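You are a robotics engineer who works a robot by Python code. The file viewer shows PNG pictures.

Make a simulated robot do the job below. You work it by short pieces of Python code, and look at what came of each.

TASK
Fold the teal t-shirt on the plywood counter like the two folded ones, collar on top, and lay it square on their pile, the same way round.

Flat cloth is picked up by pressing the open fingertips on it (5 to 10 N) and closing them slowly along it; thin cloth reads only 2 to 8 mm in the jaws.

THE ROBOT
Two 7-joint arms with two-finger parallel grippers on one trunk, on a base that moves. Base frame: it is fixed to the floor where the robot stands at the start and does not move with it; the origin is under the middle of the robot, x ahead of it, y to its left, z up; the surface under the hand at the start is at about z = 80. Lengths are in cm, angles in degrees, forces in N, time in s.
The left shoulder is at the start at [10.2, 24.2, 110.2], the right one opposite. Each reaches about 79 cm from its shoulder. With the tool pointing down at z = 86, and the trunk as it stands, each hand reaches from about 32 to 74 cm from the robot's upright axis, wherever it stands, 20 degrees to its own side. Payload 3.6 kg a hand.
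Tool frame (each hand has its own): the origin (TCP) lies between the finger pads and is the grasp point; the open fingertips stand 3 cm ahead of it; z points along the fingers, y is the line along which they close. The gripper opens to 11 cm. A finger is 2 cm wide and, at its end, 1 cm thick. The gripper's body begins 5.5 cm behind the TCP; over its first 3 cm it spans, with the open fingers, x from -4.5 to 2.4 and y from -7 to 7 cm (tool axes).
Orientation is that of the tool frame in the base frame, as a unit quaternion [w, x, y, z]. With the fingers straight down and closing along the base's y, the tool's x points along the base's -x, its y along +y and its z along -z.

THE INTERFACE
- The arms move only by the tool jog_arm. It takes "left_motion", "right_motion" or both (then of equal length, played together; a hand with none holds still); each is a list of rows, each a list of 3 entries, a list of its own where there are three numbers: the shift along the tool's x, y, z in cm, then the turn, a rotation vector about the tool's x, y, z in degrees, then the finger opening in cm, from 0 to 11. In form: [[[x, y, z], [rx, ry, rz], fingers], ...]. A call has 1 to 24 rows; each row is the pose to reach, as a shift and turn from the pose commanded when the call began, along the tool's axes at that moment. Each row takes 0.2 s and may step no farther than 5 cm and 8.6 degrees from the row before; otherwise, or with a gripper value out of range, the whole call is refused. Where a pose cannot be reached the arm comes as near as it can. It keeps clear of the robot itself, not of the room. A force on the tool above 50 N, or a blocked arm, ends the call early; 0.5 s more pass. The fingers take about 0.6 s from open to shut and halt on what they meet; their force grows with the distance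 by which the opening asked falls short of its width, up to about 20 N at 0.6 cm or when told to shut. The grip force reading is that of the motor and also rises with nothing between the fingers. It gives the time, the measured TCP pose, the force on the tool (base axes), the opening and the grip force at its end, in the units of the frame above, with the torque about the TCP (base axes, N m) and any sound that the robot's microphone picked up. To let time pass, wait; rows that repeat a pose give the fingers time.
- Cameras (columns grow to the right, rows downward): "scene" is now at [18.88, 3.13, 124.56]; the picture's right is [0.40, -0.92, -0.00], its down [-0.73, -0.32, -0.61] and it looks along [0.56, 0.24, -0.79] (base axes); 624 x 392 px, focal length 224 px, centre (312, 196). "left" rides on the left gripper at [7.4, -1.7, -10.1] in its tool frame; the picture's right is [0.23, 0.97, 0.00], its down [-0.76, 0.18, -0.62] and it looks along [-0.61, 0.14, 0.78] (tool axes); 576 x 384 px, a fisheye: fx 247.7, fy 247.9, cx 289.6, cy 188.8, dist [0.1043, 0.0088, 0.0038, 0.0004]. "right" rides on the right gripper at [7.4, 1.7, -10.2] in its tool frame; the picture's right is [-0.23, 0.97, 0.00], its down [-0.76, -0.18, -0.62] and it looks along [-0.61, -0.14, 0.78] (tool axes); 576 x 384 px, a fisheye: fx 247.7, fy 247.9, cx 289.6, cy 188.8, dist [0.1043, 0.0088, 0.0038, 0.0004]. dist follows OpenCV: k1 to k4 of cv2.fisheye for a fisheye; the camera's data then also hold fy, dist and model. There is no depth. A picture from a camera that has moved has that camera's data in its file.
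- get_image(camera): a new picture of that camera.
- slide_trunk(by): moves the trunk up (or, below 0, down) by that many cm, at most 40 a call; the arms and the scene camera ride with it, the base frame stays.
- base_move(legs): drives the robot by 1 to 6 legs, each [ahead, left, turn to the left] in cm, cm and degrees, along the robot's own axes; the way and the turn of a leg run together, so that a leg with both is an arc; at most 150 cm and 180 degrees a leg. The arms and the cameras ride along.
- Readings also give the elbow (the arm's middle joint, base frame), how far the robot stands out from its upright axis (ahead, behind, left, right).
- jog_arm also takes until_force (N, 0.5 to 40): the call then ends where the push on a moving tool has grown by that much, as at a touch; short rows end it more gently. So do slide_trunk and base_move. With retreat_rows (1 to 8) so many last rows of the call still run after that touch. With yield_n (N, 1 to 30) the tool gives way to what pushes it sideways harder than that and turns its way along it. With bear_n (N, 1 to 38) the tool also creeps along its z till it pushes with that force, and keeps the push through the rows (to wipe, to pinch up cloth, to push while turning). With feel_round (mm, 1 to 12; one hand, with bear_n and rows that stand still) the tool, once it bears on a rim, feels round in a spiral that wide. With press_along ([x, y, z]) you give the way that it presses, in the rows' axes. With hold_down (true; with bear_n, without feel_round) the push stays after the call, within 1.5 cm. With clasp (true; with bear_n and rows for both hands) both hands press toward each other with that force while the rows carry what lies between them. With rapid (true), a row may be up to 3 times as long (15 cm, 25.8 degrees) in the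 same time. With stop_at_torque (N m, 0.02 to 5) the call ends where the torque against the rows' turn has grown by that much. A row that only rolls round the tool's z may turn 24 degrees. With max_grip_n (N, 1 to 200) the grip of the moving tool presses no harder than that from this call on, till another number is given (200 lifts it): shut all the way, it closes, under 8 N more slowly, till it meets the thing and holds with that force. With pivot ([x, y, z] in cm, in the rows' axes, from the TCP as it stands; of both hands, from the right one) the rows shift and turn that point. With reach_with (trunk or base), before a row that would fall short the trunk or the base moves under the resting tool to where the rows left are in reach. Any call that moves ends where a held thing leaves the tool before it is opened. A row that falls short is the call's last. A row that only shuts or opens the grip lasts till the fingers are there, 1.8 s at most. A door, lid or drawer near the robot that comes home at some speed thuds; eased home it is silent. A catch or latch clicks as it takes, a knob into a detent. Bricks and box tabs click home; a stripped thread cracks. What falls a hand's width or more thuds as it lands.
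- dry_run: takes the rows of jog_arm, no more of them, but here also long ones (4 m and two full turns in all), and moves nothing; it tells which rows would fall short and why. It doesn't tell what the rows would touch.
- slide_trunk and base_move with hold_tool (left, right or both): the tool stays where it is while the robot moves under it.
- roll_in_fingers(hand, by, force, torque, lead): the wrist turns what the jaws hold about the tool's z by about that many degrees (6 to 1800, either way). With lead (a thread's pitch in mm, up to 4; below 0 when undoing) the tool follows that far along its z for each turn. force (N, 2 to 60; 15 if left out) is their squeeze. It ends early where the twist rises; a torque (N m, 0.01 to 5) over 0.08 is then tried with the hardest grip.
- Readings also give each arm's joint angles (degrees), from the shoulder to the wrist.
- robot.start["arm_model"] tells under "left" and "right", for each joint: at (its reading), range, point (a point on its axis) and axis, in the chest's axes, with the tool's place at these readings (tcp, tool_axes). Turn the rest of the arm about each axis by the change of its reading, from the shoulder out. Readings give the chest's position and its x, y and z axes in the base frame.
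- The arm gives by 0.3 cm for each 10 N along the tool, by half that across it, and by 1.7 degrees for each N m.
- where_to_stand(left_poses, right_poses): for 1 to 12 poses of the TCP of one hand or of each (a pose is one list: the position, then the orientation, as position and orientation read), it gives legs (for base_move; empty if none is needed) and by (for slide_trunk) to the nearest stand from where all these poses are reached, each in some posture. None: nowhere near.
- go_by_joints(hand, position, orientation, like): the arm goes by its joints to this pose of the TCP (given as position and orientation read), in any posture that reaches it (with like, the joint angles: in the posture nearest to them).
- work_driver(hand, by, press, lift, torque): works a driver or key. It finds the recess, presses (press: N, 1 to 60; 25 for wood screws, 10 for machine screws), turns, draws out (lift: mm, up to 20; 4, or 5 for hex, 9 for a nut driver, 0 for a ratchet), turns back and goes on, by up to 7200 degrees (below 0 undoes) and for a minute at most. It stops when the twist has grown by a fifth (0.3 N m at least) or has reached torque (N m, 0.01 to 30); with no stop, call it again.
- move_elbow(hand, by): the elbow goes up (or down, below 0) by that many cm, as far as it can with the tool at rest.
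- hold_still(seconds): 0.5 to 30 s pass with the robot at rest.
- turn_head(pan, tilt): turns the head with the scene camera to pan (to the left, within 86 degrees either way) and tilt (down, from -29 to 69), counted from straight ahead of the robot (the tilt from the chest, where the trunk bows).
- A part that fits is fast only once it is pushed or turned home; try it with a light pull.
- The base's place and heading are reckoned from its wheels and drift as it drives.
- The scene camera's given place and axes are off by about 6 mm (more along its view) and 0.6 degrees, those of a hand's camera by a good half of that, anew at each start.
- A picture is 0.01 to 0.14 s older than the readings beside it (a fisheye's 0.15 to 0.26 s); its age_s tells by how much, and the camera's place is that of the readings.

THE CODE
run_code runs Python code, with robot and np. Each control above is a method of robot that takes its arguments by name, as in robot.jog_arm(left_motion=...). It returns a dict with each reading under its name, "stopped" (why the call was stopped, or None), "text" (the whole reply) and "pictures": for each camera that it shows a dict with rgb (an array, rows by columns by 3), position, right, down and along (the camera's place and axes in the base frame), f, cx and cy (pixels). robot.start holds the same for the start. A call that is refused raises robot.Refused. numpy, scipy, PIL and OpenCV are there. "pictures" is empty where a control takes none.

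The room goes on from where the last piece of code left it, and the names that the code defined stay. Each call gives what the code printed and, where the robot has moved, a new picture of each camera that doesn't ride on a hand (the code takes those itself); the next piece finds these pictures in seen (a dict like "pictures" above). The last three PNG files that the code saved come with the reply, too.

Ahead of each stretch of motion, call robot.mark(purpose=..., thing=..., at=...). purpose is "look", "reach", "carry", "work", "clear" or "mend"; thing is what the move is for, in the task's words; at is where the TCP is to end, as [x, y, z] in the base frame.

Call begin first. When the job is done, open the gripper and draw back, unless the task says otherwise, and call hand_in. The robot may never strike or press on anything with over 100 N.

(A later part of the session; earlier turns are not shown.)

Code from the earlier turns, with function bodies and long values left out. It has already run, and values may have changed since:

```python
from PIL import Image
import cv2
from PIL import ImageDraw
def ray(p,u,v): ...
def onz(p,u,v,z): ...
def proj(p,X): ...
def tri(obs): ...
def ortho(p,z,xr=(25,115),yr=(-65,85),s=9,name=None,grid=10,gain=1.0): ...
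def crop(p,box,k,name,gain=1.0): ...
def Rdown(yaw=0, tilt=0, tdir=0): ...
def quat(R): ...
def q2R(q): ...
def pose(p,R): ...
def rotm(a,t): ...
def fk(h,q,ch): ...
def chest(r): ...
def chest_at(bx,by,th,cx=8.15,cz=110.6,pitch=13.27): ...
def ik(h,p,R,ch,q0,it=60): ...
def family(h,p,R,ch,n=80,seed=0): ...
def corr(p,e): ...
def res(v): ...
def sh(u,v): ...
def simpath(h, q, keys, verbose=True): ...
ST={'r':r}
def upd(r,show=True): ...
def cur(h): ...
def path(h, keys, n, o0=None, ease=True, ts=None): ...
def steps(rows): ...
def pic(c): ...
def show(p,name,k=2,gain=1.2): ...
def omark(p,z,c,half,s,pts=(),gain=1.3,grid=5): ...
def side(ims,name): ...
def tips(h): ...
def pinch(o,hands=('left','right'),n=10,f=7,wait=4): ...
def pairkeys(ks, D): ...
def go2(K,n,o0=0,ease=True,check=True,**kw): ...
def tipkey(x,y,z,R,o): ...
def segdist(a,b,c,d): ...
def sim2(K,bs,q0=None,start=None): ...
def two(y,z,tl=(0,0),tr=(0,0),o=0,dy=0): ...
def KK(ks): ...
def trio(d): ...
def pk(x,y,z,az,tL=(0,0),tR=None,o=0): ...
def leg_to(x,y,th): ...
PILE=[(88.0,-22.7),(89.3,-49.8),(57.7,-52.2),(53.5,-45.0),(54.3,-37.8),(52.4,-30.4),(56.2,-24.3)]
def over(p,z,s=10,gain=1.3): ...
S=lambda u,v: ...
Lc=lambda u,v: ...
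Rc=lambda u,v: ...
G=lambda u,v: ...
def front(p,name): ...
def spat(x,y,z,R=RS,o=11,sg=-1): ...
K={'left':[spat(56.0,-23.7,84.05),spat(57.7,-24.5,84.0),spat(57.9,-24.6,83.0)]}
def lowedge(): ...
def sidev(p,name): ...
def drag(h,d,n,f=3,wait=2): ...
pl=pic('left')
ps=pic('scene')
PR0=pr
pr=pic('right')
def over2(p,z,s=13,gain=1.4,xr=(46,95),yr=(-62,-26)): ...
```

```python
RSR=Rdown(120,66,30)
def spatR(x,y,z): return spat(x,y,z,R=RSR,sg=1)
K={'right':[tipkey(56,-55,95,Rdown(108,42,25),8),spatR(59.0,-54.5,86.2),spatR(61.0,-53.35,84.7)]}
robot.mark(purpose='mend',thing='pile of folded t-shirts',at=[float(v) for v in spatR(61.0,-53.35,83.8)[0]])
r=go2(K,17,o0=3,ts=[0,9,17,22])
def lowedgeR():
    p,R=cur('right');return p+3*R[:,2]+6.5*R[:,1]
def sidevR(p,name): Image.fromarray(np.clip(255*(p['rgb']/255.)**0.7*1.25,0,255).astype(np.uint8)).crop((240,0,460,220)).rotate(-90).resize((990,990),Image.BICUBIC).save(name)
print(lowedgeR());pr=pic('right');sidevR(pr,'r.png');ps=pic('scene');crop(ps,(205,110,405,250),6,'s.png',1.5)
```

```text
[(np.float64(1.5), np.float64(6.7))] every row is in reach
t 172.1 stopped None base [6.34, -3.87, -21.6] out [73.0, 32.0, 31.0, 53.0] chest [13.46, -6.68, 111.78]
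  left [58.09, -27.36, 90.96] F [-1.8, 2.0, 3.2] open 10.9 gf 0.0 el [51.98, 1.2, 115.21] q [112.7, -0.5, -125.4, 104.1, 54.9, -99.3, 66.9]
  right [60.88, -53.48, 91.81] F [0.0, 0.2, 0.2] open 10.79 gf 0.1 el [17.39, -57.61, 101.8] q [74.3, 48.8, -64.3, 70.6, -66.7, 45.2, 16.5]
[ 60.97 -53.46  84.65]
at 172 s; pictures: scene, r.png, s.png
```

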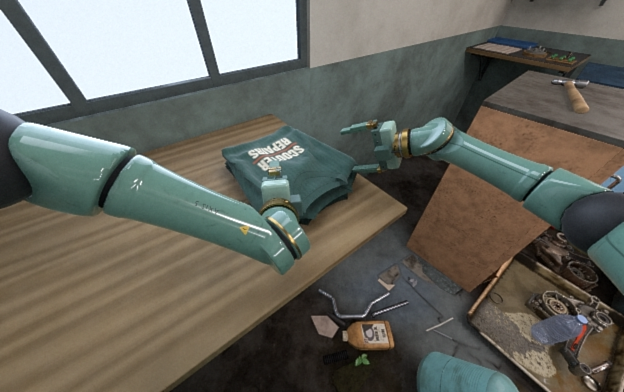

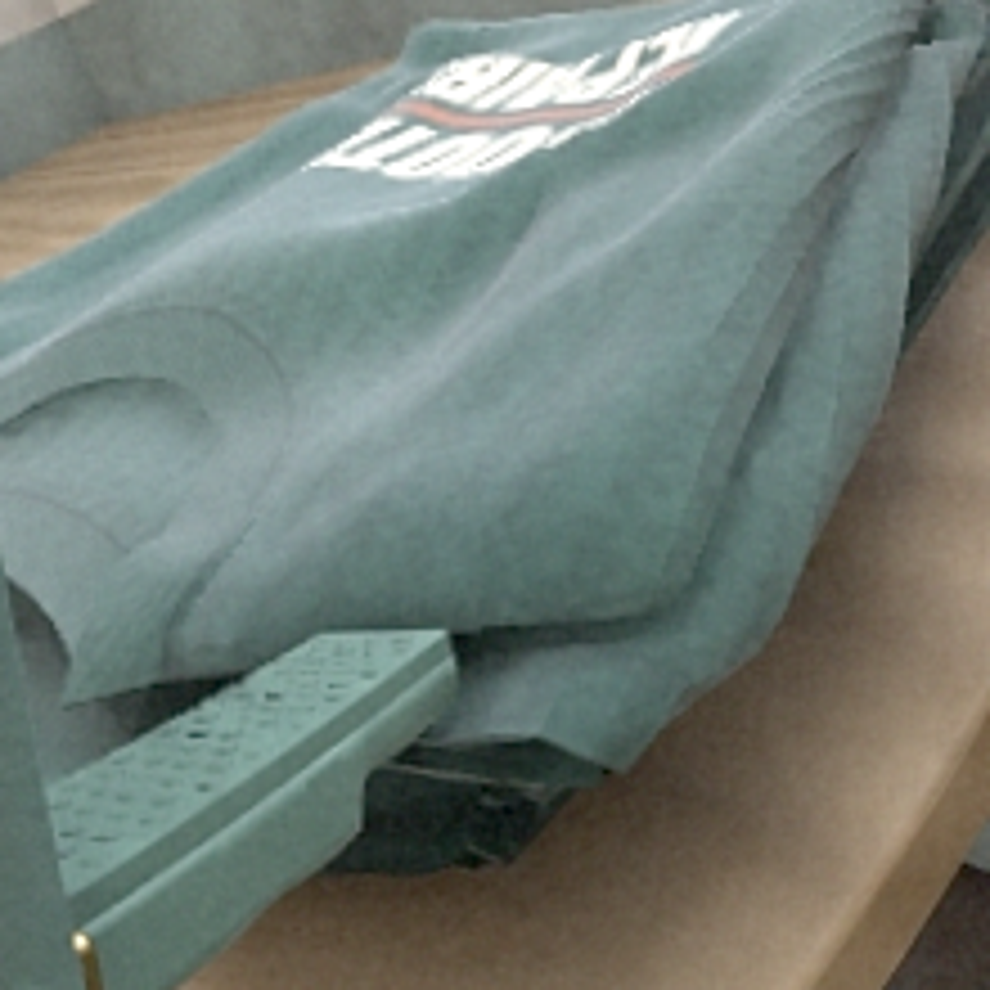

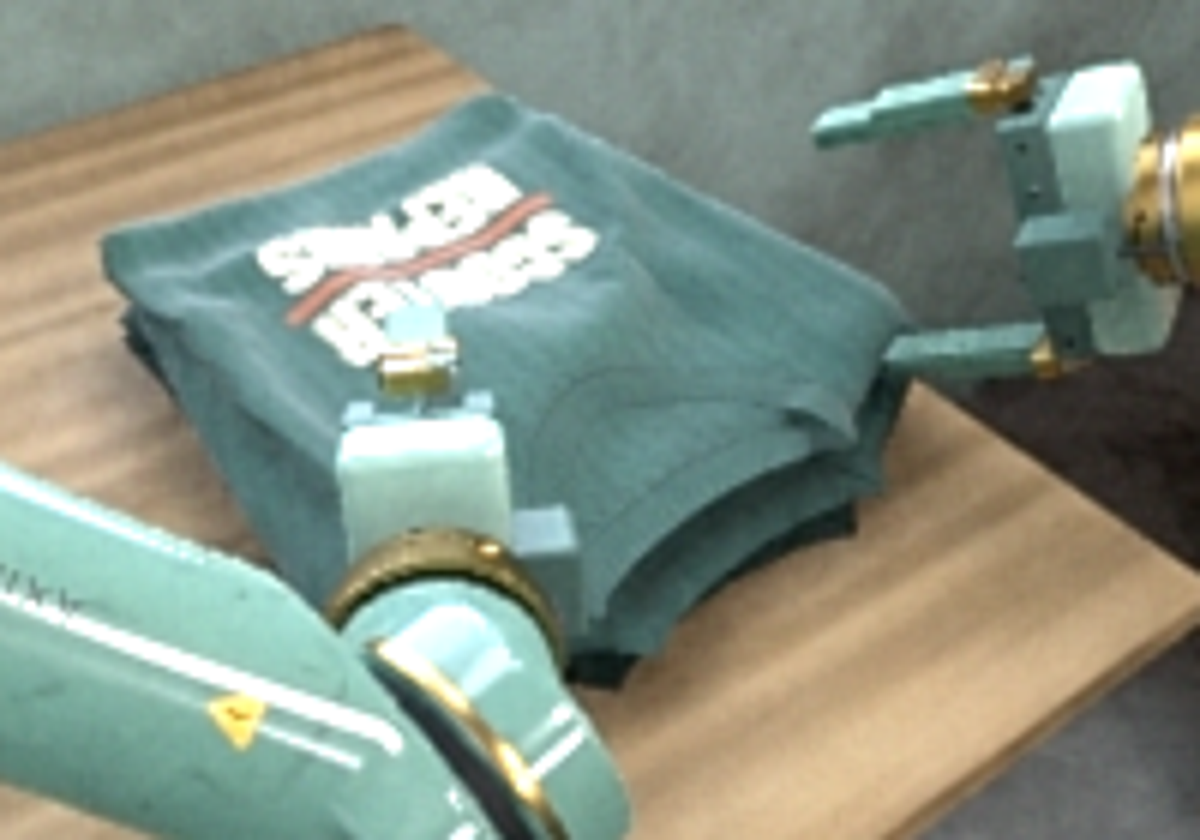

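```python
def drag(h,d,n,f=3,wait=2,**kw):
    p,R=cur(h)
    rows=[[[0,0,0],[0,0,0],11]]*wait+[[[float(v) for v in R.T@(np.array(d)*(i+1)/n)],[0,0,0],11] for i in range(n)]
    return upd(robot.jog_arm(**{h+'_motion':rows},bear_n=f,press_along=[float(v) for v in R.T@[0,0,-1.]],**kw))
robot.mark(purpose='mend',thing='pile of folded t-shirts',at=[58.7,-51.0,91.0])
r=drag('right',[-2.1,2.5,0],7,f=7,wait=5);print(lowedge(),lowedgeR())
pl,pr,ps=pic('left'),pic('right'),pic('scene');sidev(pl,'l.png');sidevR(pr,'r.png');crop(ps,(205,110,405,250),6,'s.png',1.5)
```

```text
t 174.9 stopped None base [6.35, -3.87, -21.6] out [70.0, 32.0, 31.0, 55.0] chest [13.43, -6.65, 111.78]
  left [58.08, -27.35, 90.97] F [-1.1, 1.4, 2.4] open 10.91 gf 0.0 el [51.98, 1.2, 115.21] q [112.7, -0.5, -125.4, 104.1, 54.8, -99.3, 67.0]
  right [58.94, -51.02, 91.49] F [2.9, -2.3, 7.8] open 10.81 gf 0.1 el [15.0, -58.39, 101.71] q [71.7, 53.1, -65.3, 81.3, -68.2, 37.7, 23.9]
[ 58.41 -27.47  83.82] [ 59.11 -51.05  84.33]
at 175 s; pictures: scene, l.png, r.png, s.png
```

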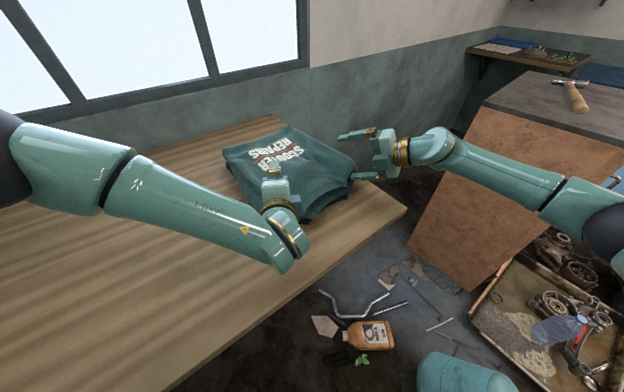

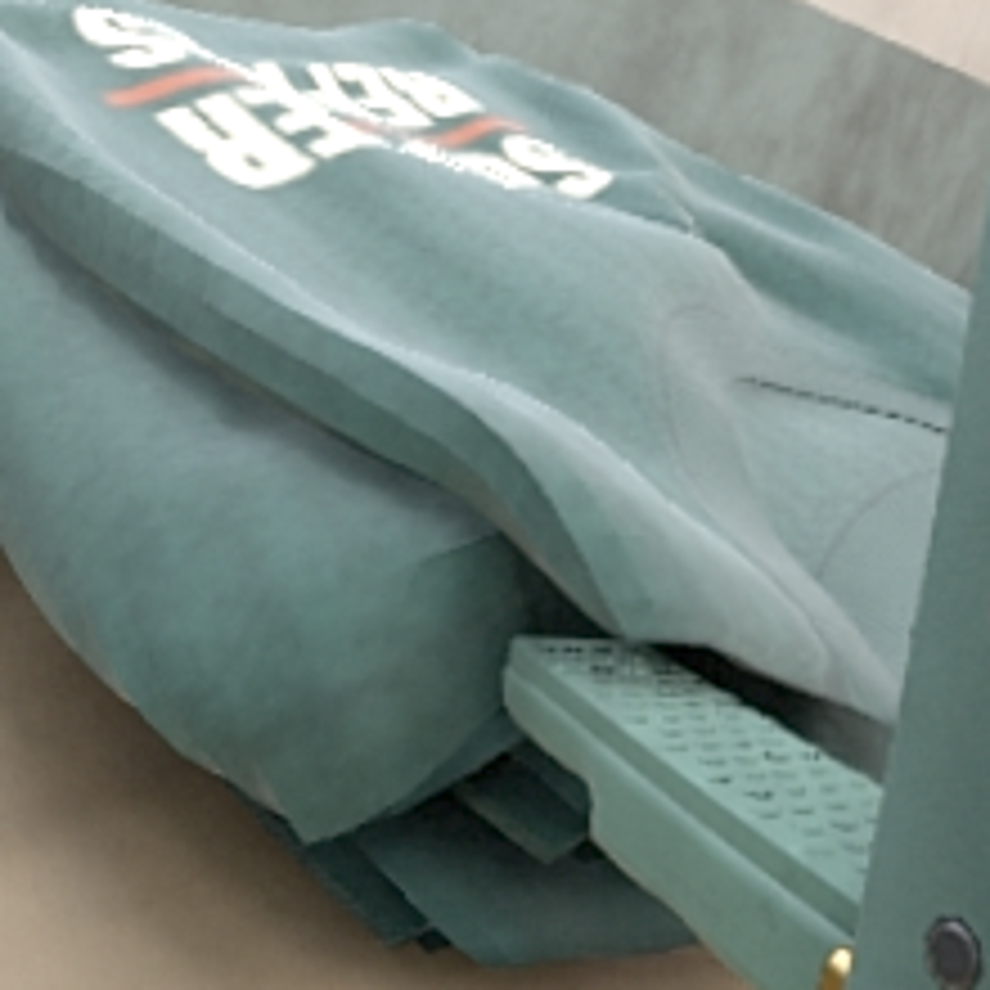

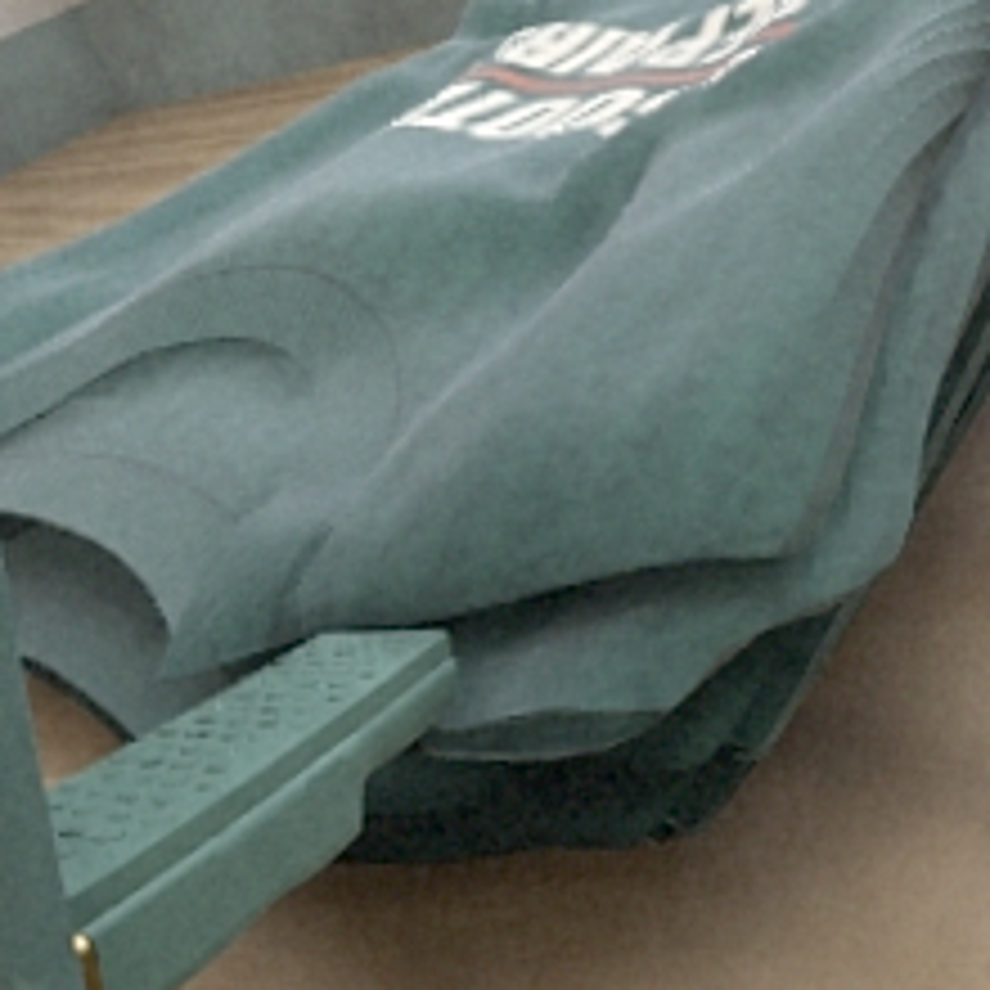

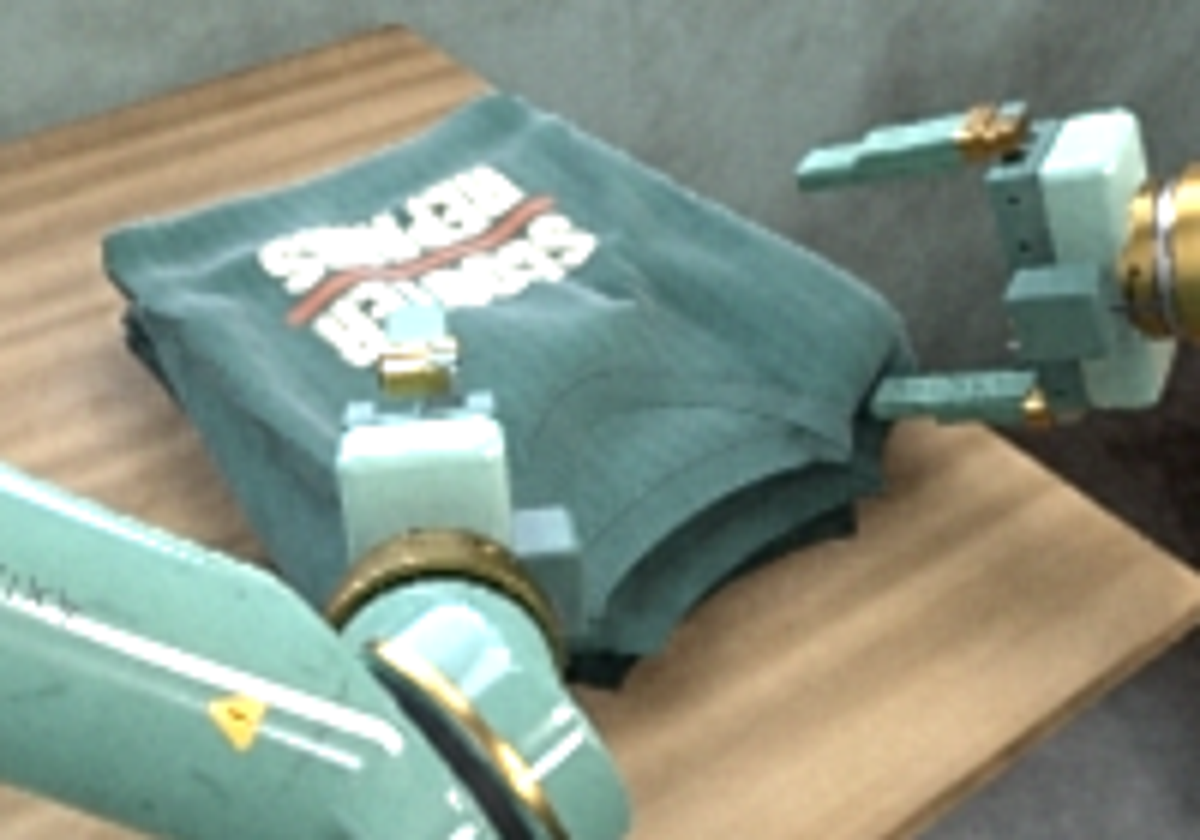

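```python
def drag2(dl,dr,n,f,wait=2):
    M={}
    for h,d in (('left',dl),('right',dr)):
        p,R=cur(h);M[h+'_motion']=[[[0,0,0],[0,0,0],11]]*wait+[[[float(v) for v in R.T@(np.array(d)*(i+1)/n)],[0,0,0],11] for i in range(n)]
    return M
for h in ('left','right'): print(h,cur(h)[1].T@[0,0,-1.])
# the right finger eases to a touch and travels with the pile; the left keeps its height and so its push
M=drag2([-0.55,2.9,-0.05],[-1.9,3.2,0],8,None,wait=1)
Rr=cur('right')[1]
for row in M['right_motion']: row[0]=[float(v) for v in np.array(row[0])+Rr.T@[0,0,0.12]]
robot.mark(purpose='mend',thing='pile of folded t-shirts',at=[57.5,-24.5,91.0])
r=upd(robot.jog_arm(**M));print(lowedge(),lowedgeR())
pl,pr,ps=pic('left'),pic('right'),pic('scene');sidev(pl,'l.png');sidevR(pr,'r.png');crop(ps,(205,110,405,250),6,'s.png',1.5)
```

```text
left [-0.   -0.93  0.37]
right [-0.02  0.92  0.4 ]
t 177.6 stopped None base [6.34, -3.87, -21.6] out [67.0, 32.0, 31.0, 56.0] chest [13.47, -6.69, 111.78]
  left [57.56, -24.53, 90.79] F [-0.2, -0.3, -0.3] open 10.96 gf 0.1 el [52.91, 3.11, 115.29] q [112.9, 3.3, -126.3, 110.8, 54.0, -103.4, 70.6]
  right [57.01, -47.8, 91.57] F [1.6, -2.2, 4.9] open 10.89 gf 0.0 el [13.19, -59.09, 102.4] q [71.9, 56.9, -69.0, 91.9, -73.0, 30.4, 35.6]
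[ 57.89 -24.68  83.64] [ 57.15 -47.83  84.41]
at 178 s; pictures: scene, l.png, r.png, s.png
```

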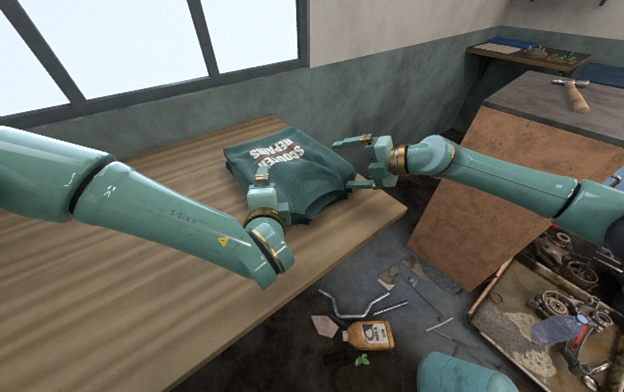

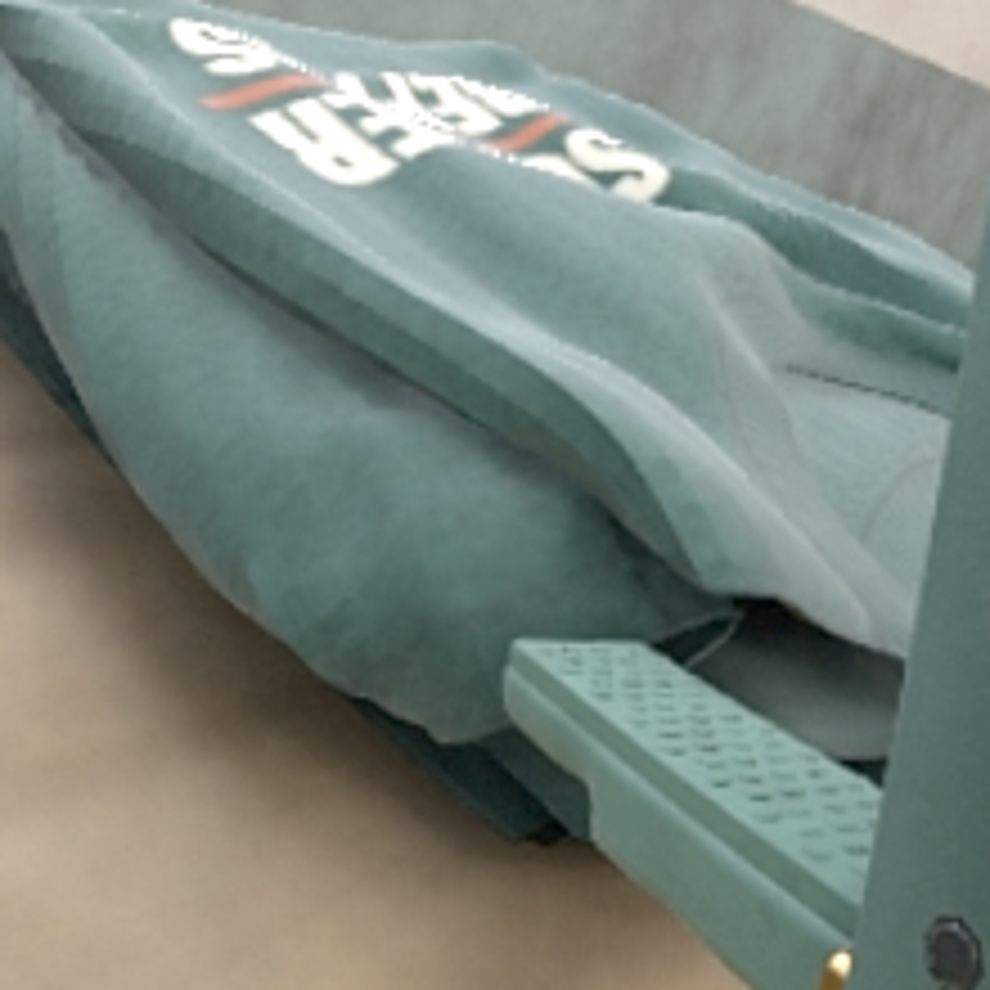

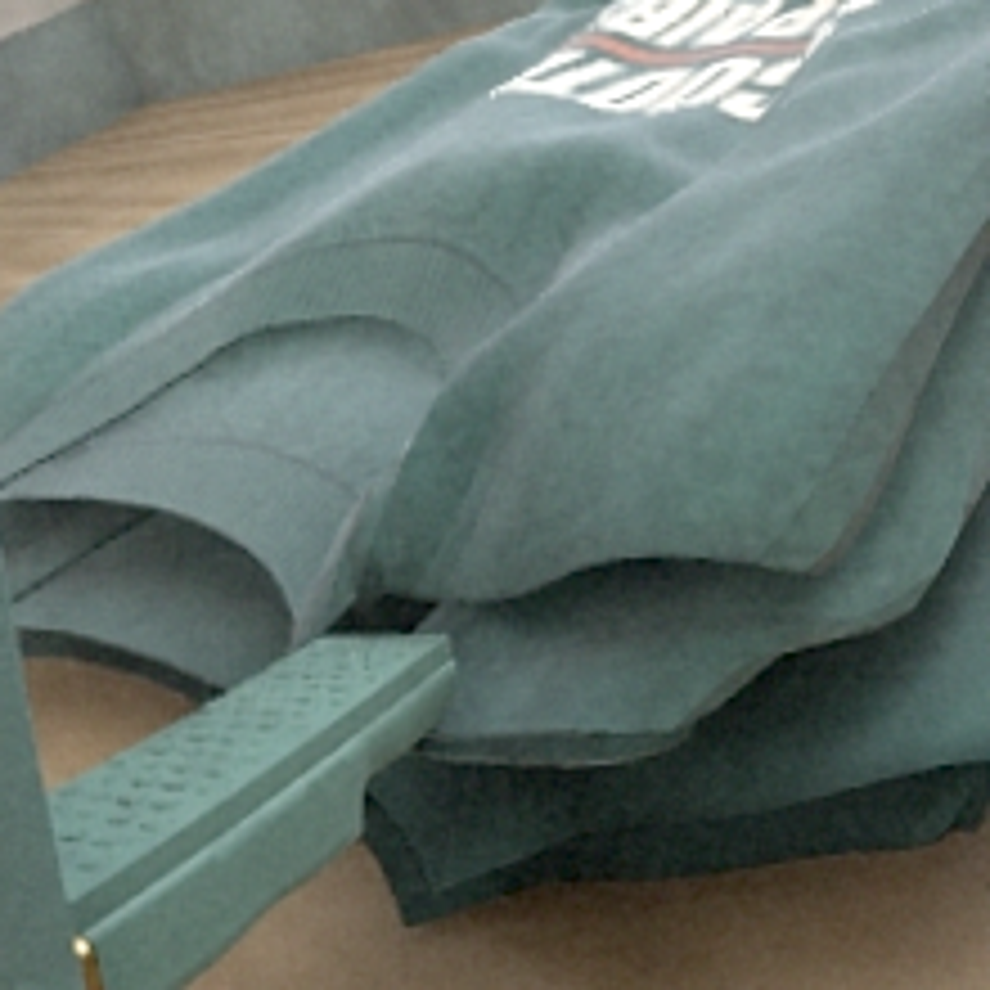

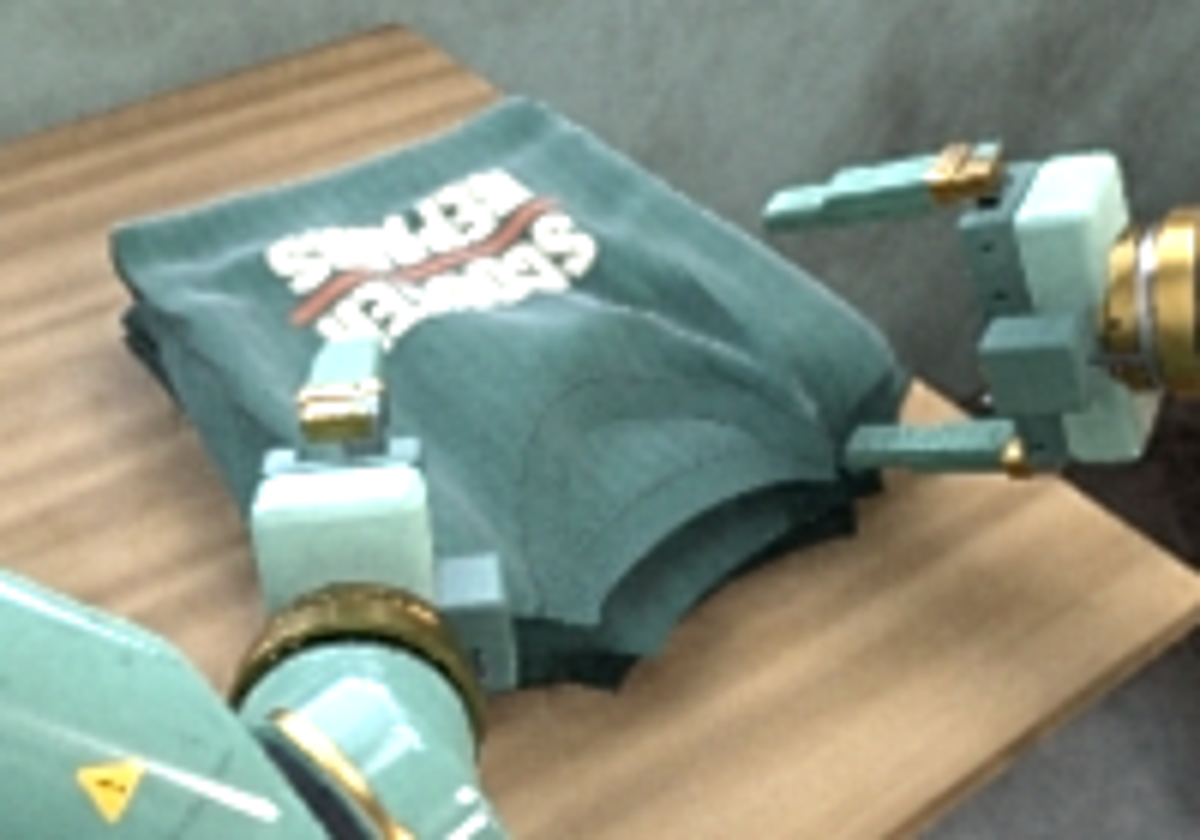

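```python
a=np.radians(4.3);Rm=np.array([[np.cos(a),-np.sin(a)],[np.sin(a),np.cos(a)]])
PILE0=list(PILE);PILE=[tuple(Rm@(np.array(q)-[57.9,-24.6])+[58.45,-27.4]) for q in PILE0];print(np.round(PILE,1))
def over3(p,z,s=11,gain=1.5,xr=(46,98),yr=(-60,-18)):
    im=ortho(p,z,xr=xr,yr=yr,s=s,grid=5,gain=gain);d=ImageDraw.Draw(im)
    q=[((yr[1]-y)*s,(xr[1]-x)*s) for x,y in PILE];d.line(q+q[:1],fill=(255,0,0));return im
side([over3(ps,85),over3(pl,84.5),over3(pr,84.2)],'a.png')
```

```text
[[ 88.3 -23.2]
 [ 91.7 -50.2]
 [ 60.3 -54.9]
 [ 55.6 -48.1]
 [ 55.8 -40.8]
 [ 53.4 -33.6]
 [ 56.7 -27.2]]
at 178 s; pictures: a.png
```

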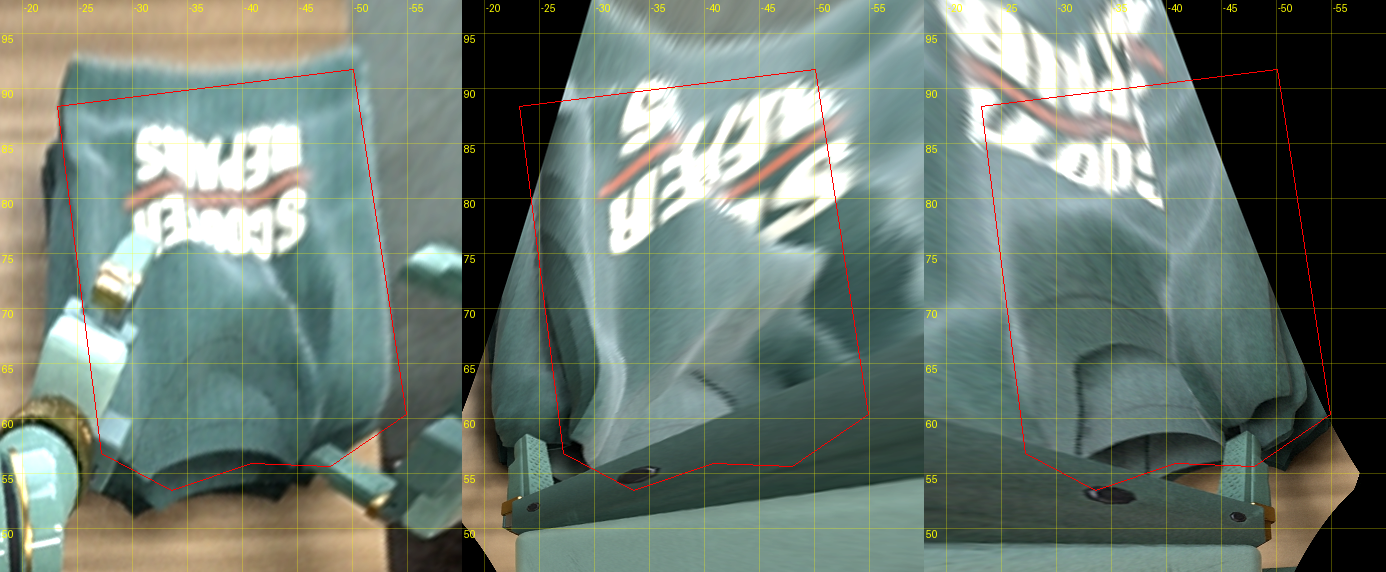

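```python
import inspect
ps=pic('scene'); pl=pic('left'); pr=pic('right')
show(ps,'s.png',2); show(pl,'l.png',2); show(pr,'r.png',2)
print(ST['r']['text'])
```

```text
t: 177.6
left_position: [57.56, -24.53, 90.79]
left_orientation: [0.472, 0.699, 0.445, 0.301]
left_force: [-0.2, -0.3, -0.3]
left_torque: [0.0, -0.04, 0.03]
left_opening: 10.96
left_gripper_force: 0.1
left_joint angles: [112.9, 3.3, -126.3, 110.8, 54.0, -103.4, 70.6]
left_elbow: [52.91, 3.11, 115.29]
right_position: [57.01, -47.8, 91.57]
right_orientation: [-0.469, 0.727, -0.417, 0.278]
right_force: [1.6, -2.2, 4.9]
right_torque: [-0.16, -0.15, 0.0]
right_opening: 10.89
right_gripper_force: 0.0
right_joint angles: [71.9, 56.9, -69.0, 91.9, -73.0, 30.4, 35.6]
right_elbow: [13.19, -59.09, 102.4]
left joints allow a turn about the tool's z of: [260.0, -200.0]
right joints allow a turn about the tool's z of: [230.0, -210.0]
trunk travel left (down, up): [-23.1, 53.2]
robot x, y, heading: [6.34, -3.87, -21.6]
stands out: [67.0, 32.0, 31.0, 56.0]
chest position: [13.47, -6.69, 111.78]
chest axes: [[0.9076, -0.3596, -0.2166], [0.3684, 0.9297, 0.0001], [0.2014, -0.0799, 0.9763]]
head pan, tilt: [-12.0, 45.0]
at 182 s; pictures: s.png, l.png, r.png
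```

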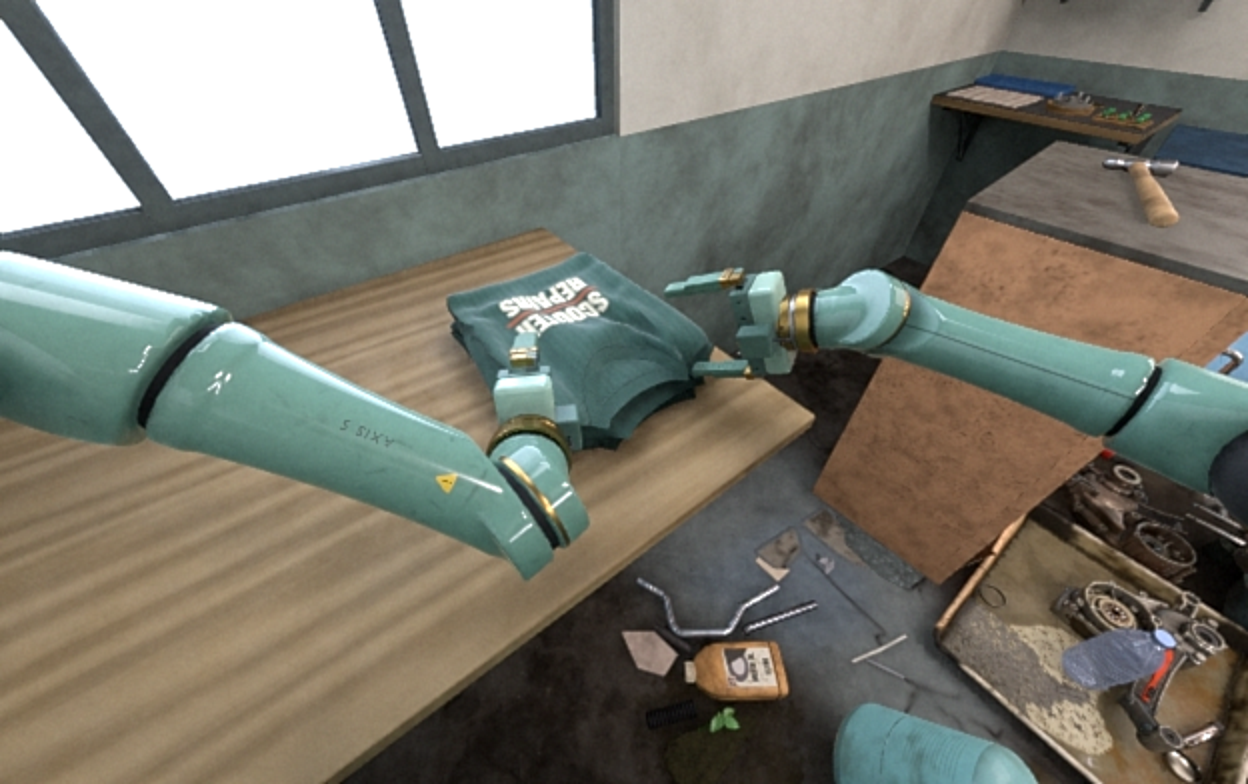

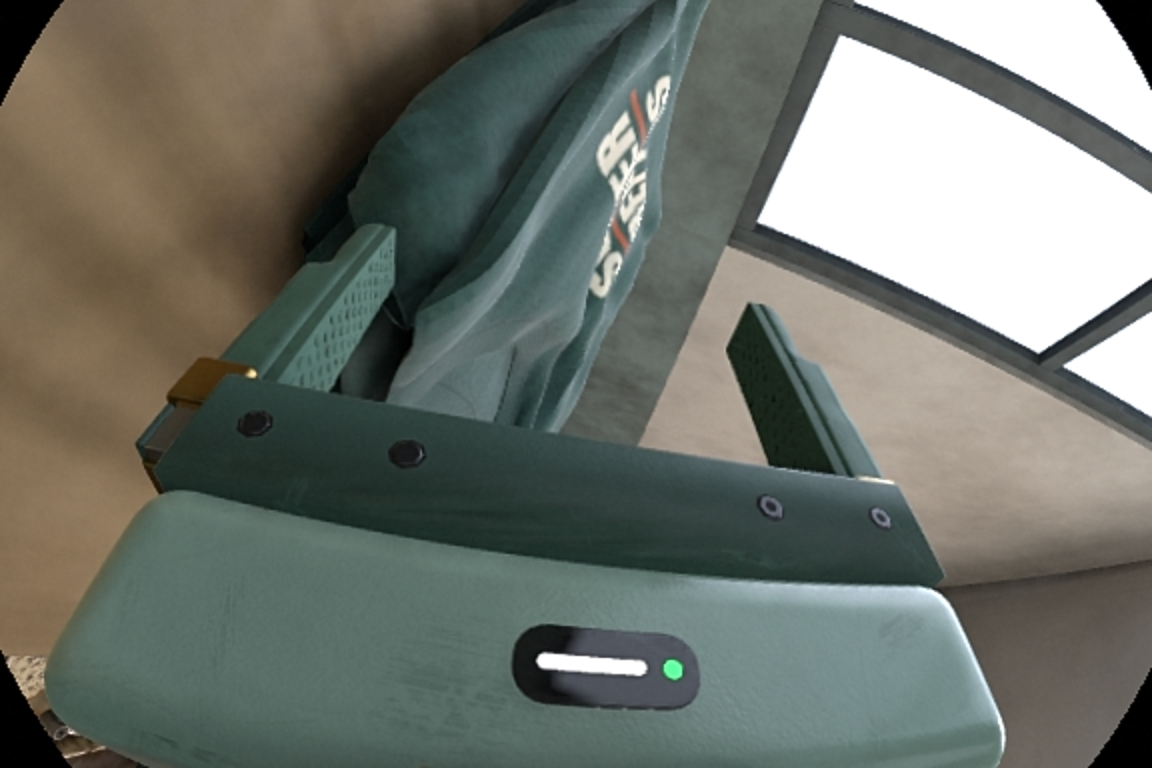

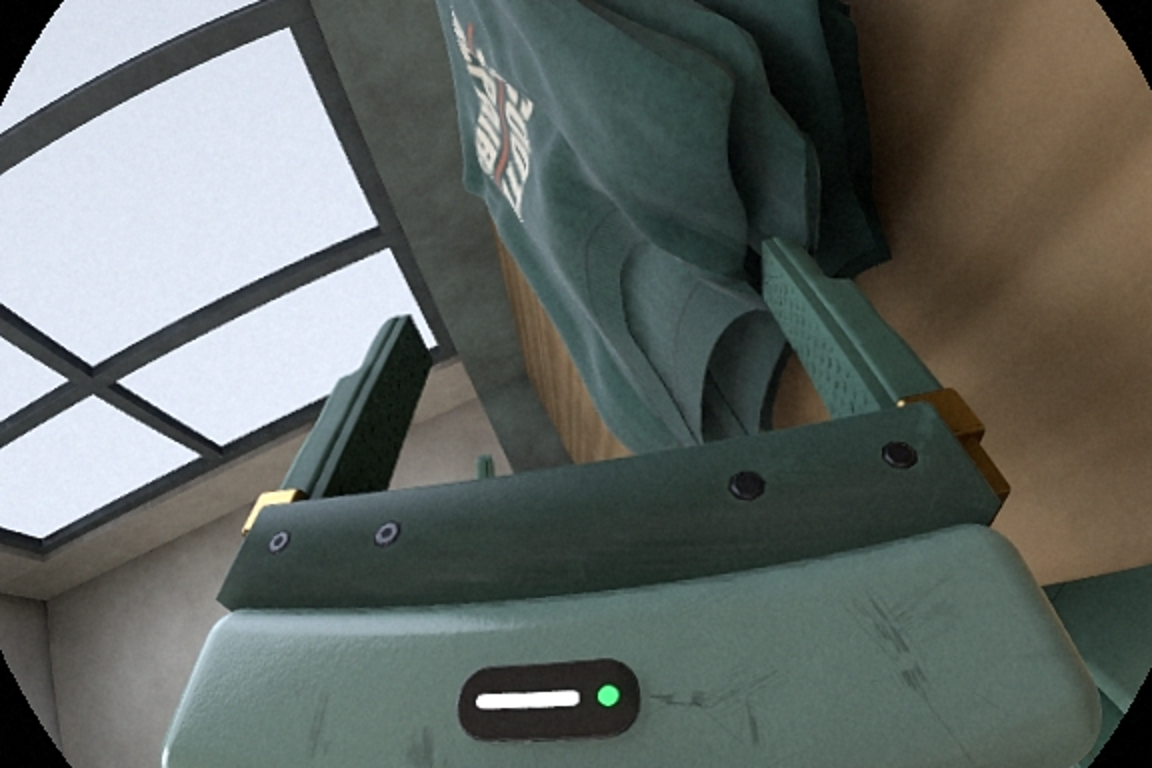

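```python
crop(ps,(205,110,375,240),7,'s.png',1.5)
sidev(pl,'l.png'); sidevR(pr,'r.png')
print(lowedge(),lowedgeR())
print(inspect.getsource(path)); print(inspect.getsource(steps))
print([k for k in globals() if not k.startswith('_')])
```

```text
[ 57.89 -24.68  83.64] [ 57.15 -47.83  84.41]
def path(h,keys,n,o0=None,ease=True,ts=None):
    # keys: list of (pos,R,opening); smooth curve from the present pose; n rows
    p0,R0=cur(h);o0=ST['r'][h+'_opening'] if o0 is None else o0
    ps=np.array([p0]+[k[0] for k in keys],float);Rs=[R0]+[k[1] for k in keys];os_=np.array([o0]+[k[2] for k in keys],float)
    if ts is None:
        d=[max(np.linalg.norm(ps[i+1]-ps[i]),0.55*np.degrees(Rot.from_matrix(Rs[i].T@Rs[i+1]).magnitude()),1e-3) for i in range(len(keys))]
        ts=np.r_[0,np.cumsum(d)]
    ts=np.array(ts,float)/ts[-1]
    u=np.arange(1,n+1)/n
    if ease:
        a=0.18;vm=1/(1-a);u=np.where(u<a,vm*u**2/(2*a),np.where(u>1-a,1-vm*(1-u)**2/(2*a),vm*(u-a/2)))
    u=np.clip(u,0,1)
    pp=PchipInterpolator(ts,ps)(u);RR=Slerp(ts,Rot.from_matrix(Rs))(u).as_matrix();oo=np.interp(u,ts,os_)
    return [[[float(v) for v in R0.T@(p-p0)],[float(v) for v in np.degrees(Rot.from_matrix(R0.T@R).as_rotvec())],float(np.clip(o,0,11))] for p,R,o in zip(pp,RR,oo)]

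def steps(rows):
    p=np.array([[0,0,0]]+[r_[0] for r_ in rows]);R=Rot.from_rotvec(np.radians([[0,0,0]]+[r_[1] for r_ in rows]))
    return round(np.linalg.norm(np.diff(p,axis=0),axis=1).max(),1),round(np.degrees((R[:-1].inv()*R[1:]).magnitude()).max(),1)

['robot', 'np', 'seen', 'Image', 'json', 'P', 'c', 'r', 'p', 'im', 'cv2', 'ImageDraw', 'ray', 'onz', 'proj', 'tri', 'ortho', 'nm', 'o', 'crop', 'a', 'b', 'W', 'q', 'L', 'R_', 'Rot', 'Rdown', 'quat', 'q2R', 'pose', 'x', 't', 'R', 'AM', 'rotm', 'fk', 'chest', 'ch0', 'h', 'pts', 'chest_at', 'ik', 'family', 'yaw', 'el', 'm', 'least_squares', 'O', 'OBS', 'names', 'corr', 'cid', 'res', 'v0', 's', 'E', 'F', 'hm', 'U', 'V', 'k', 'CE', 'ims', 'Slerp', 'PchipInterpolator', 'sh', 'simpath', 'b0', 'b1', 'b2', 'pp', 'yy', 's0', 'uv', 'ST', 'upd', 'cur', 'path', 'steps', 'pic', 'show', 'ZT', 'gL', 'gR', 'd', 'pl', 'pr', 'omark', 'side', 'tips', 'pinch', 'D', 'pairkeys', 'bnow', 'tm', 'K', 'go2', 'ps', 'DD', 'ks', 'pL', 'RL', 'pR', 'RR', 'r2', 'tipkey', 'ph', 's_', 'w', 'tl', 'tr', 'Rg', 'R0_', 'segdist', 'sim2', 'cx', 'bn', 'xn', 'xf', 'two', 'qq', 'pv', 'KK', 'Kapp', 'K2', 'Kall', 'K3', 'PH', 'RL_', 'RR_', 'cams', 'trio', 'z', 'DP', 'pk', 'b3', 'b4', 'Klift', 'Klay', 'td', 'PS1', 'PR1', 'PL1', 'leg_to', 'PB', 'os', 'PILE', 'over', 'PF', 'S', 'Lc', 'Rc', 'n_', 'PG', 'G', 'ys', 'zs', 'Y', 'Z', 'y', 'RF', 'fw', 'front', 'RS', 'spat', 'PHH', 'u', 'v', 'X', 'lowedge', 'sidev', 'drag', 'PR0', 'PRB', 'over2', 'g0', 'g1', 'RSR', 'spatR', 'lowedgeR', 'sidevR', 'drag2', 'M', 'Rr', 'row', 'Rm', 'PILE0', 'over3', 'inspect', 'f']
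at 182 s; pictures: s.png, l.png, r.png
```

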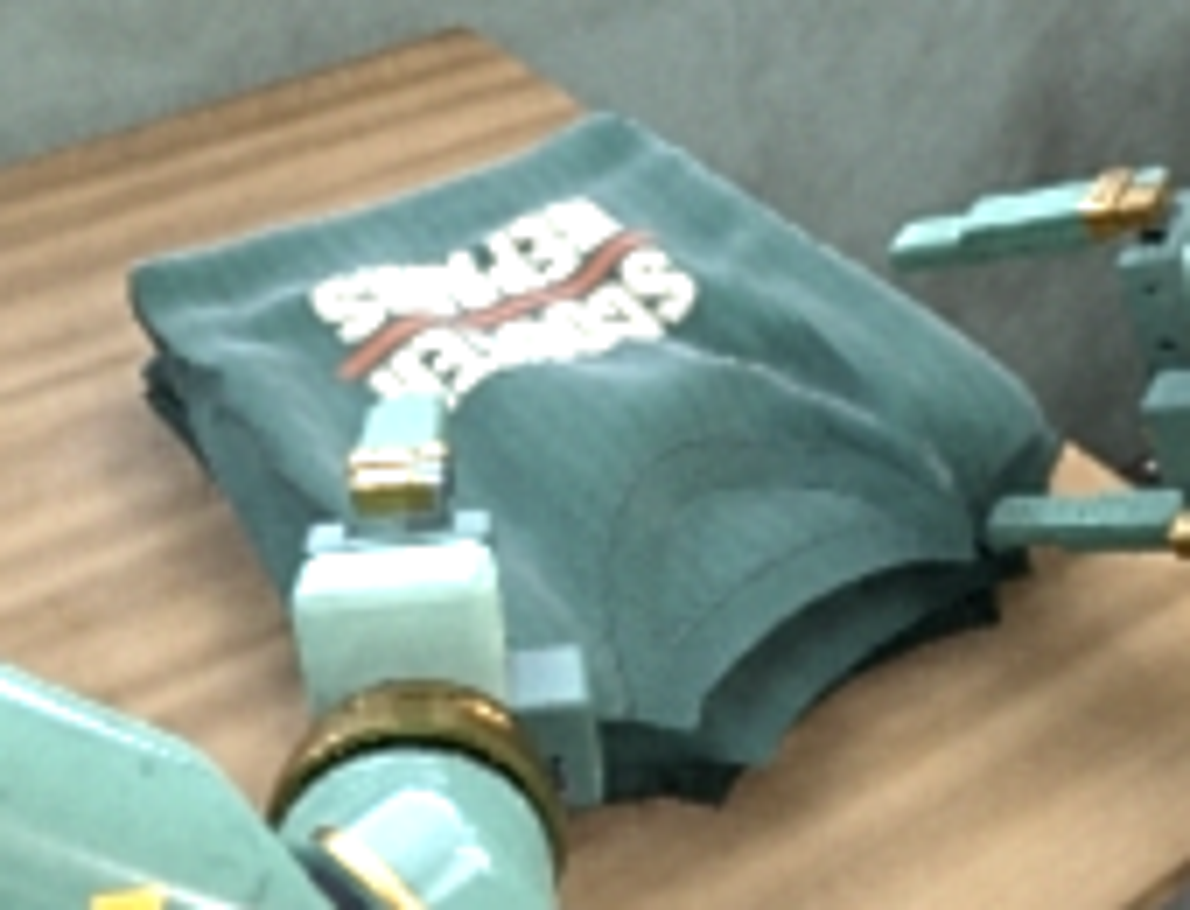

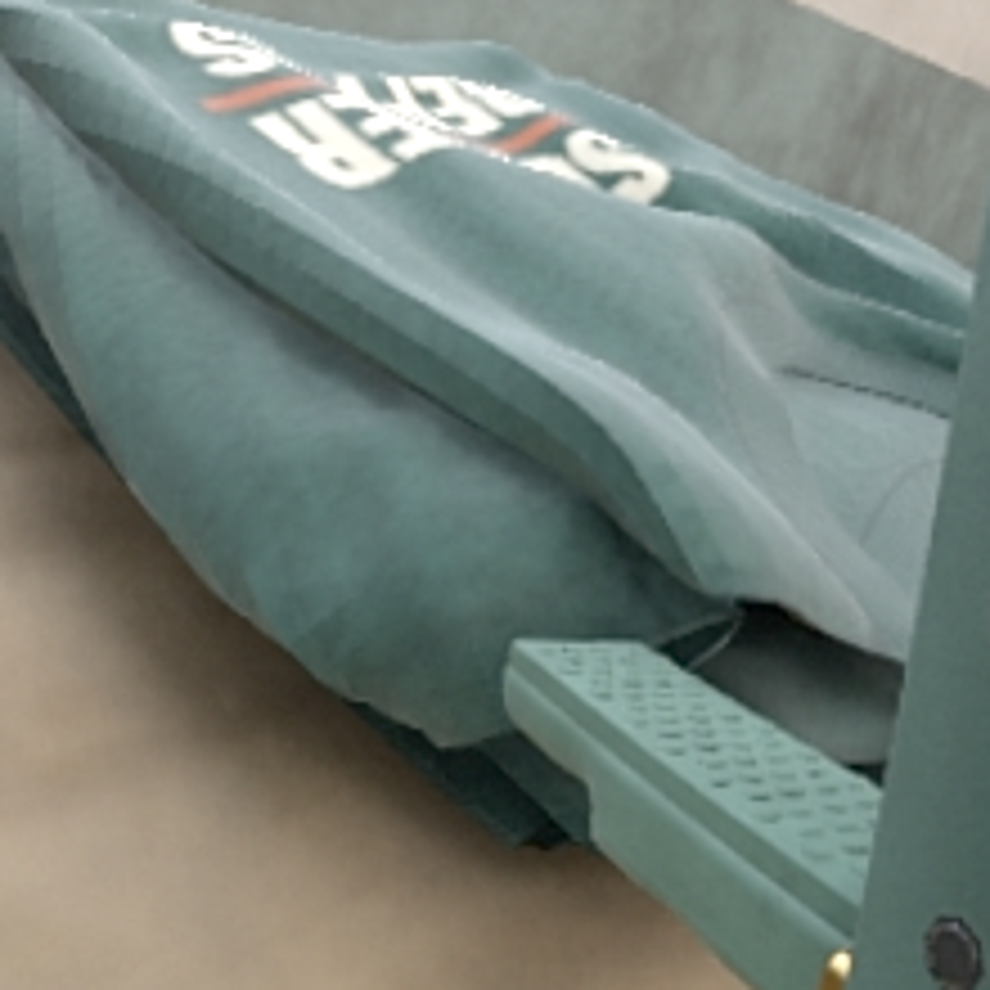

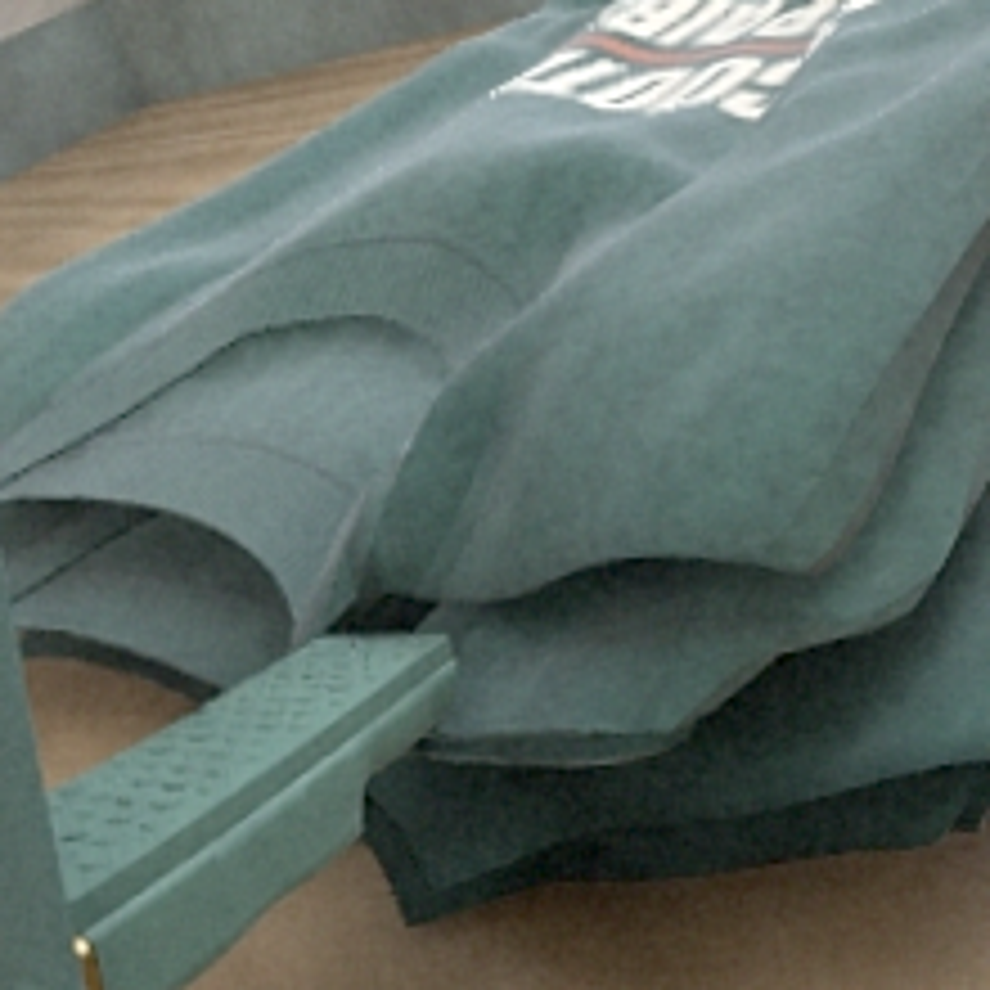

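```python
side([over3(ps,85.5,s=13),over3(pl,84.5,s=13,gain=1.8),over3(pr,85,s=13,gain=1.8)],'o.png')
for az,tl in [(-80,76),(-70,76),(-60,76),(-80,70),(-70,70),(-90,72)]:
    R=Rdown(az-90,tl,az)
    print(az,tl,np.round(R[:,2],2),np.round(R[:,1],2))
    go2({'left':[spat(59,-21,86.5,R=Rdown((az-25)/2-90,tl,(az-25)/2)),spat(63.5,-23.5,85.2,R=R),spat(63.5,-28,84.4,R=R),spat(63,-33,84.4,R=R)]},20,o0=11,check='dry')
```

```text
-80 76 [ 0.17 -0.96 -0.24] [ 0.04 -0.24  0.97]
[(np.float64(2.9), np.float64(4.5))] every row is in reach
-70 76 [ 0.33 -0.91 -0.24] [ 0.08 -0.23  0.97]
[(np.float64(2.4), np.float64(3.9))] every row is in reach
-60 76 [ 0.49 -0.84 -0.24] [ 0.12 -0.21  0.97]
[(np.float64(2.1), np.float64(3.3))] every row is in reach
-80 70 [ 0.16 -0.93 -0.34] [ 0.06 -0.34  0.94]
[(np.float64(2.9), np.float64(4.4))] every row is in reach
-70 70 [ 0.32 -0.88 -0.34] [ 0.12 -0.32  0.94]
[(np.float64(2.3), np.float64(3.8))] every row is in reach
-90 72 [ 0.   -0.95 -0.31] [ 0.   -0.31  0.95]
[(np.float64(3.0), np.float64(5.0))] every row is in reach
at 182 s; pictures: scene, o.png
```

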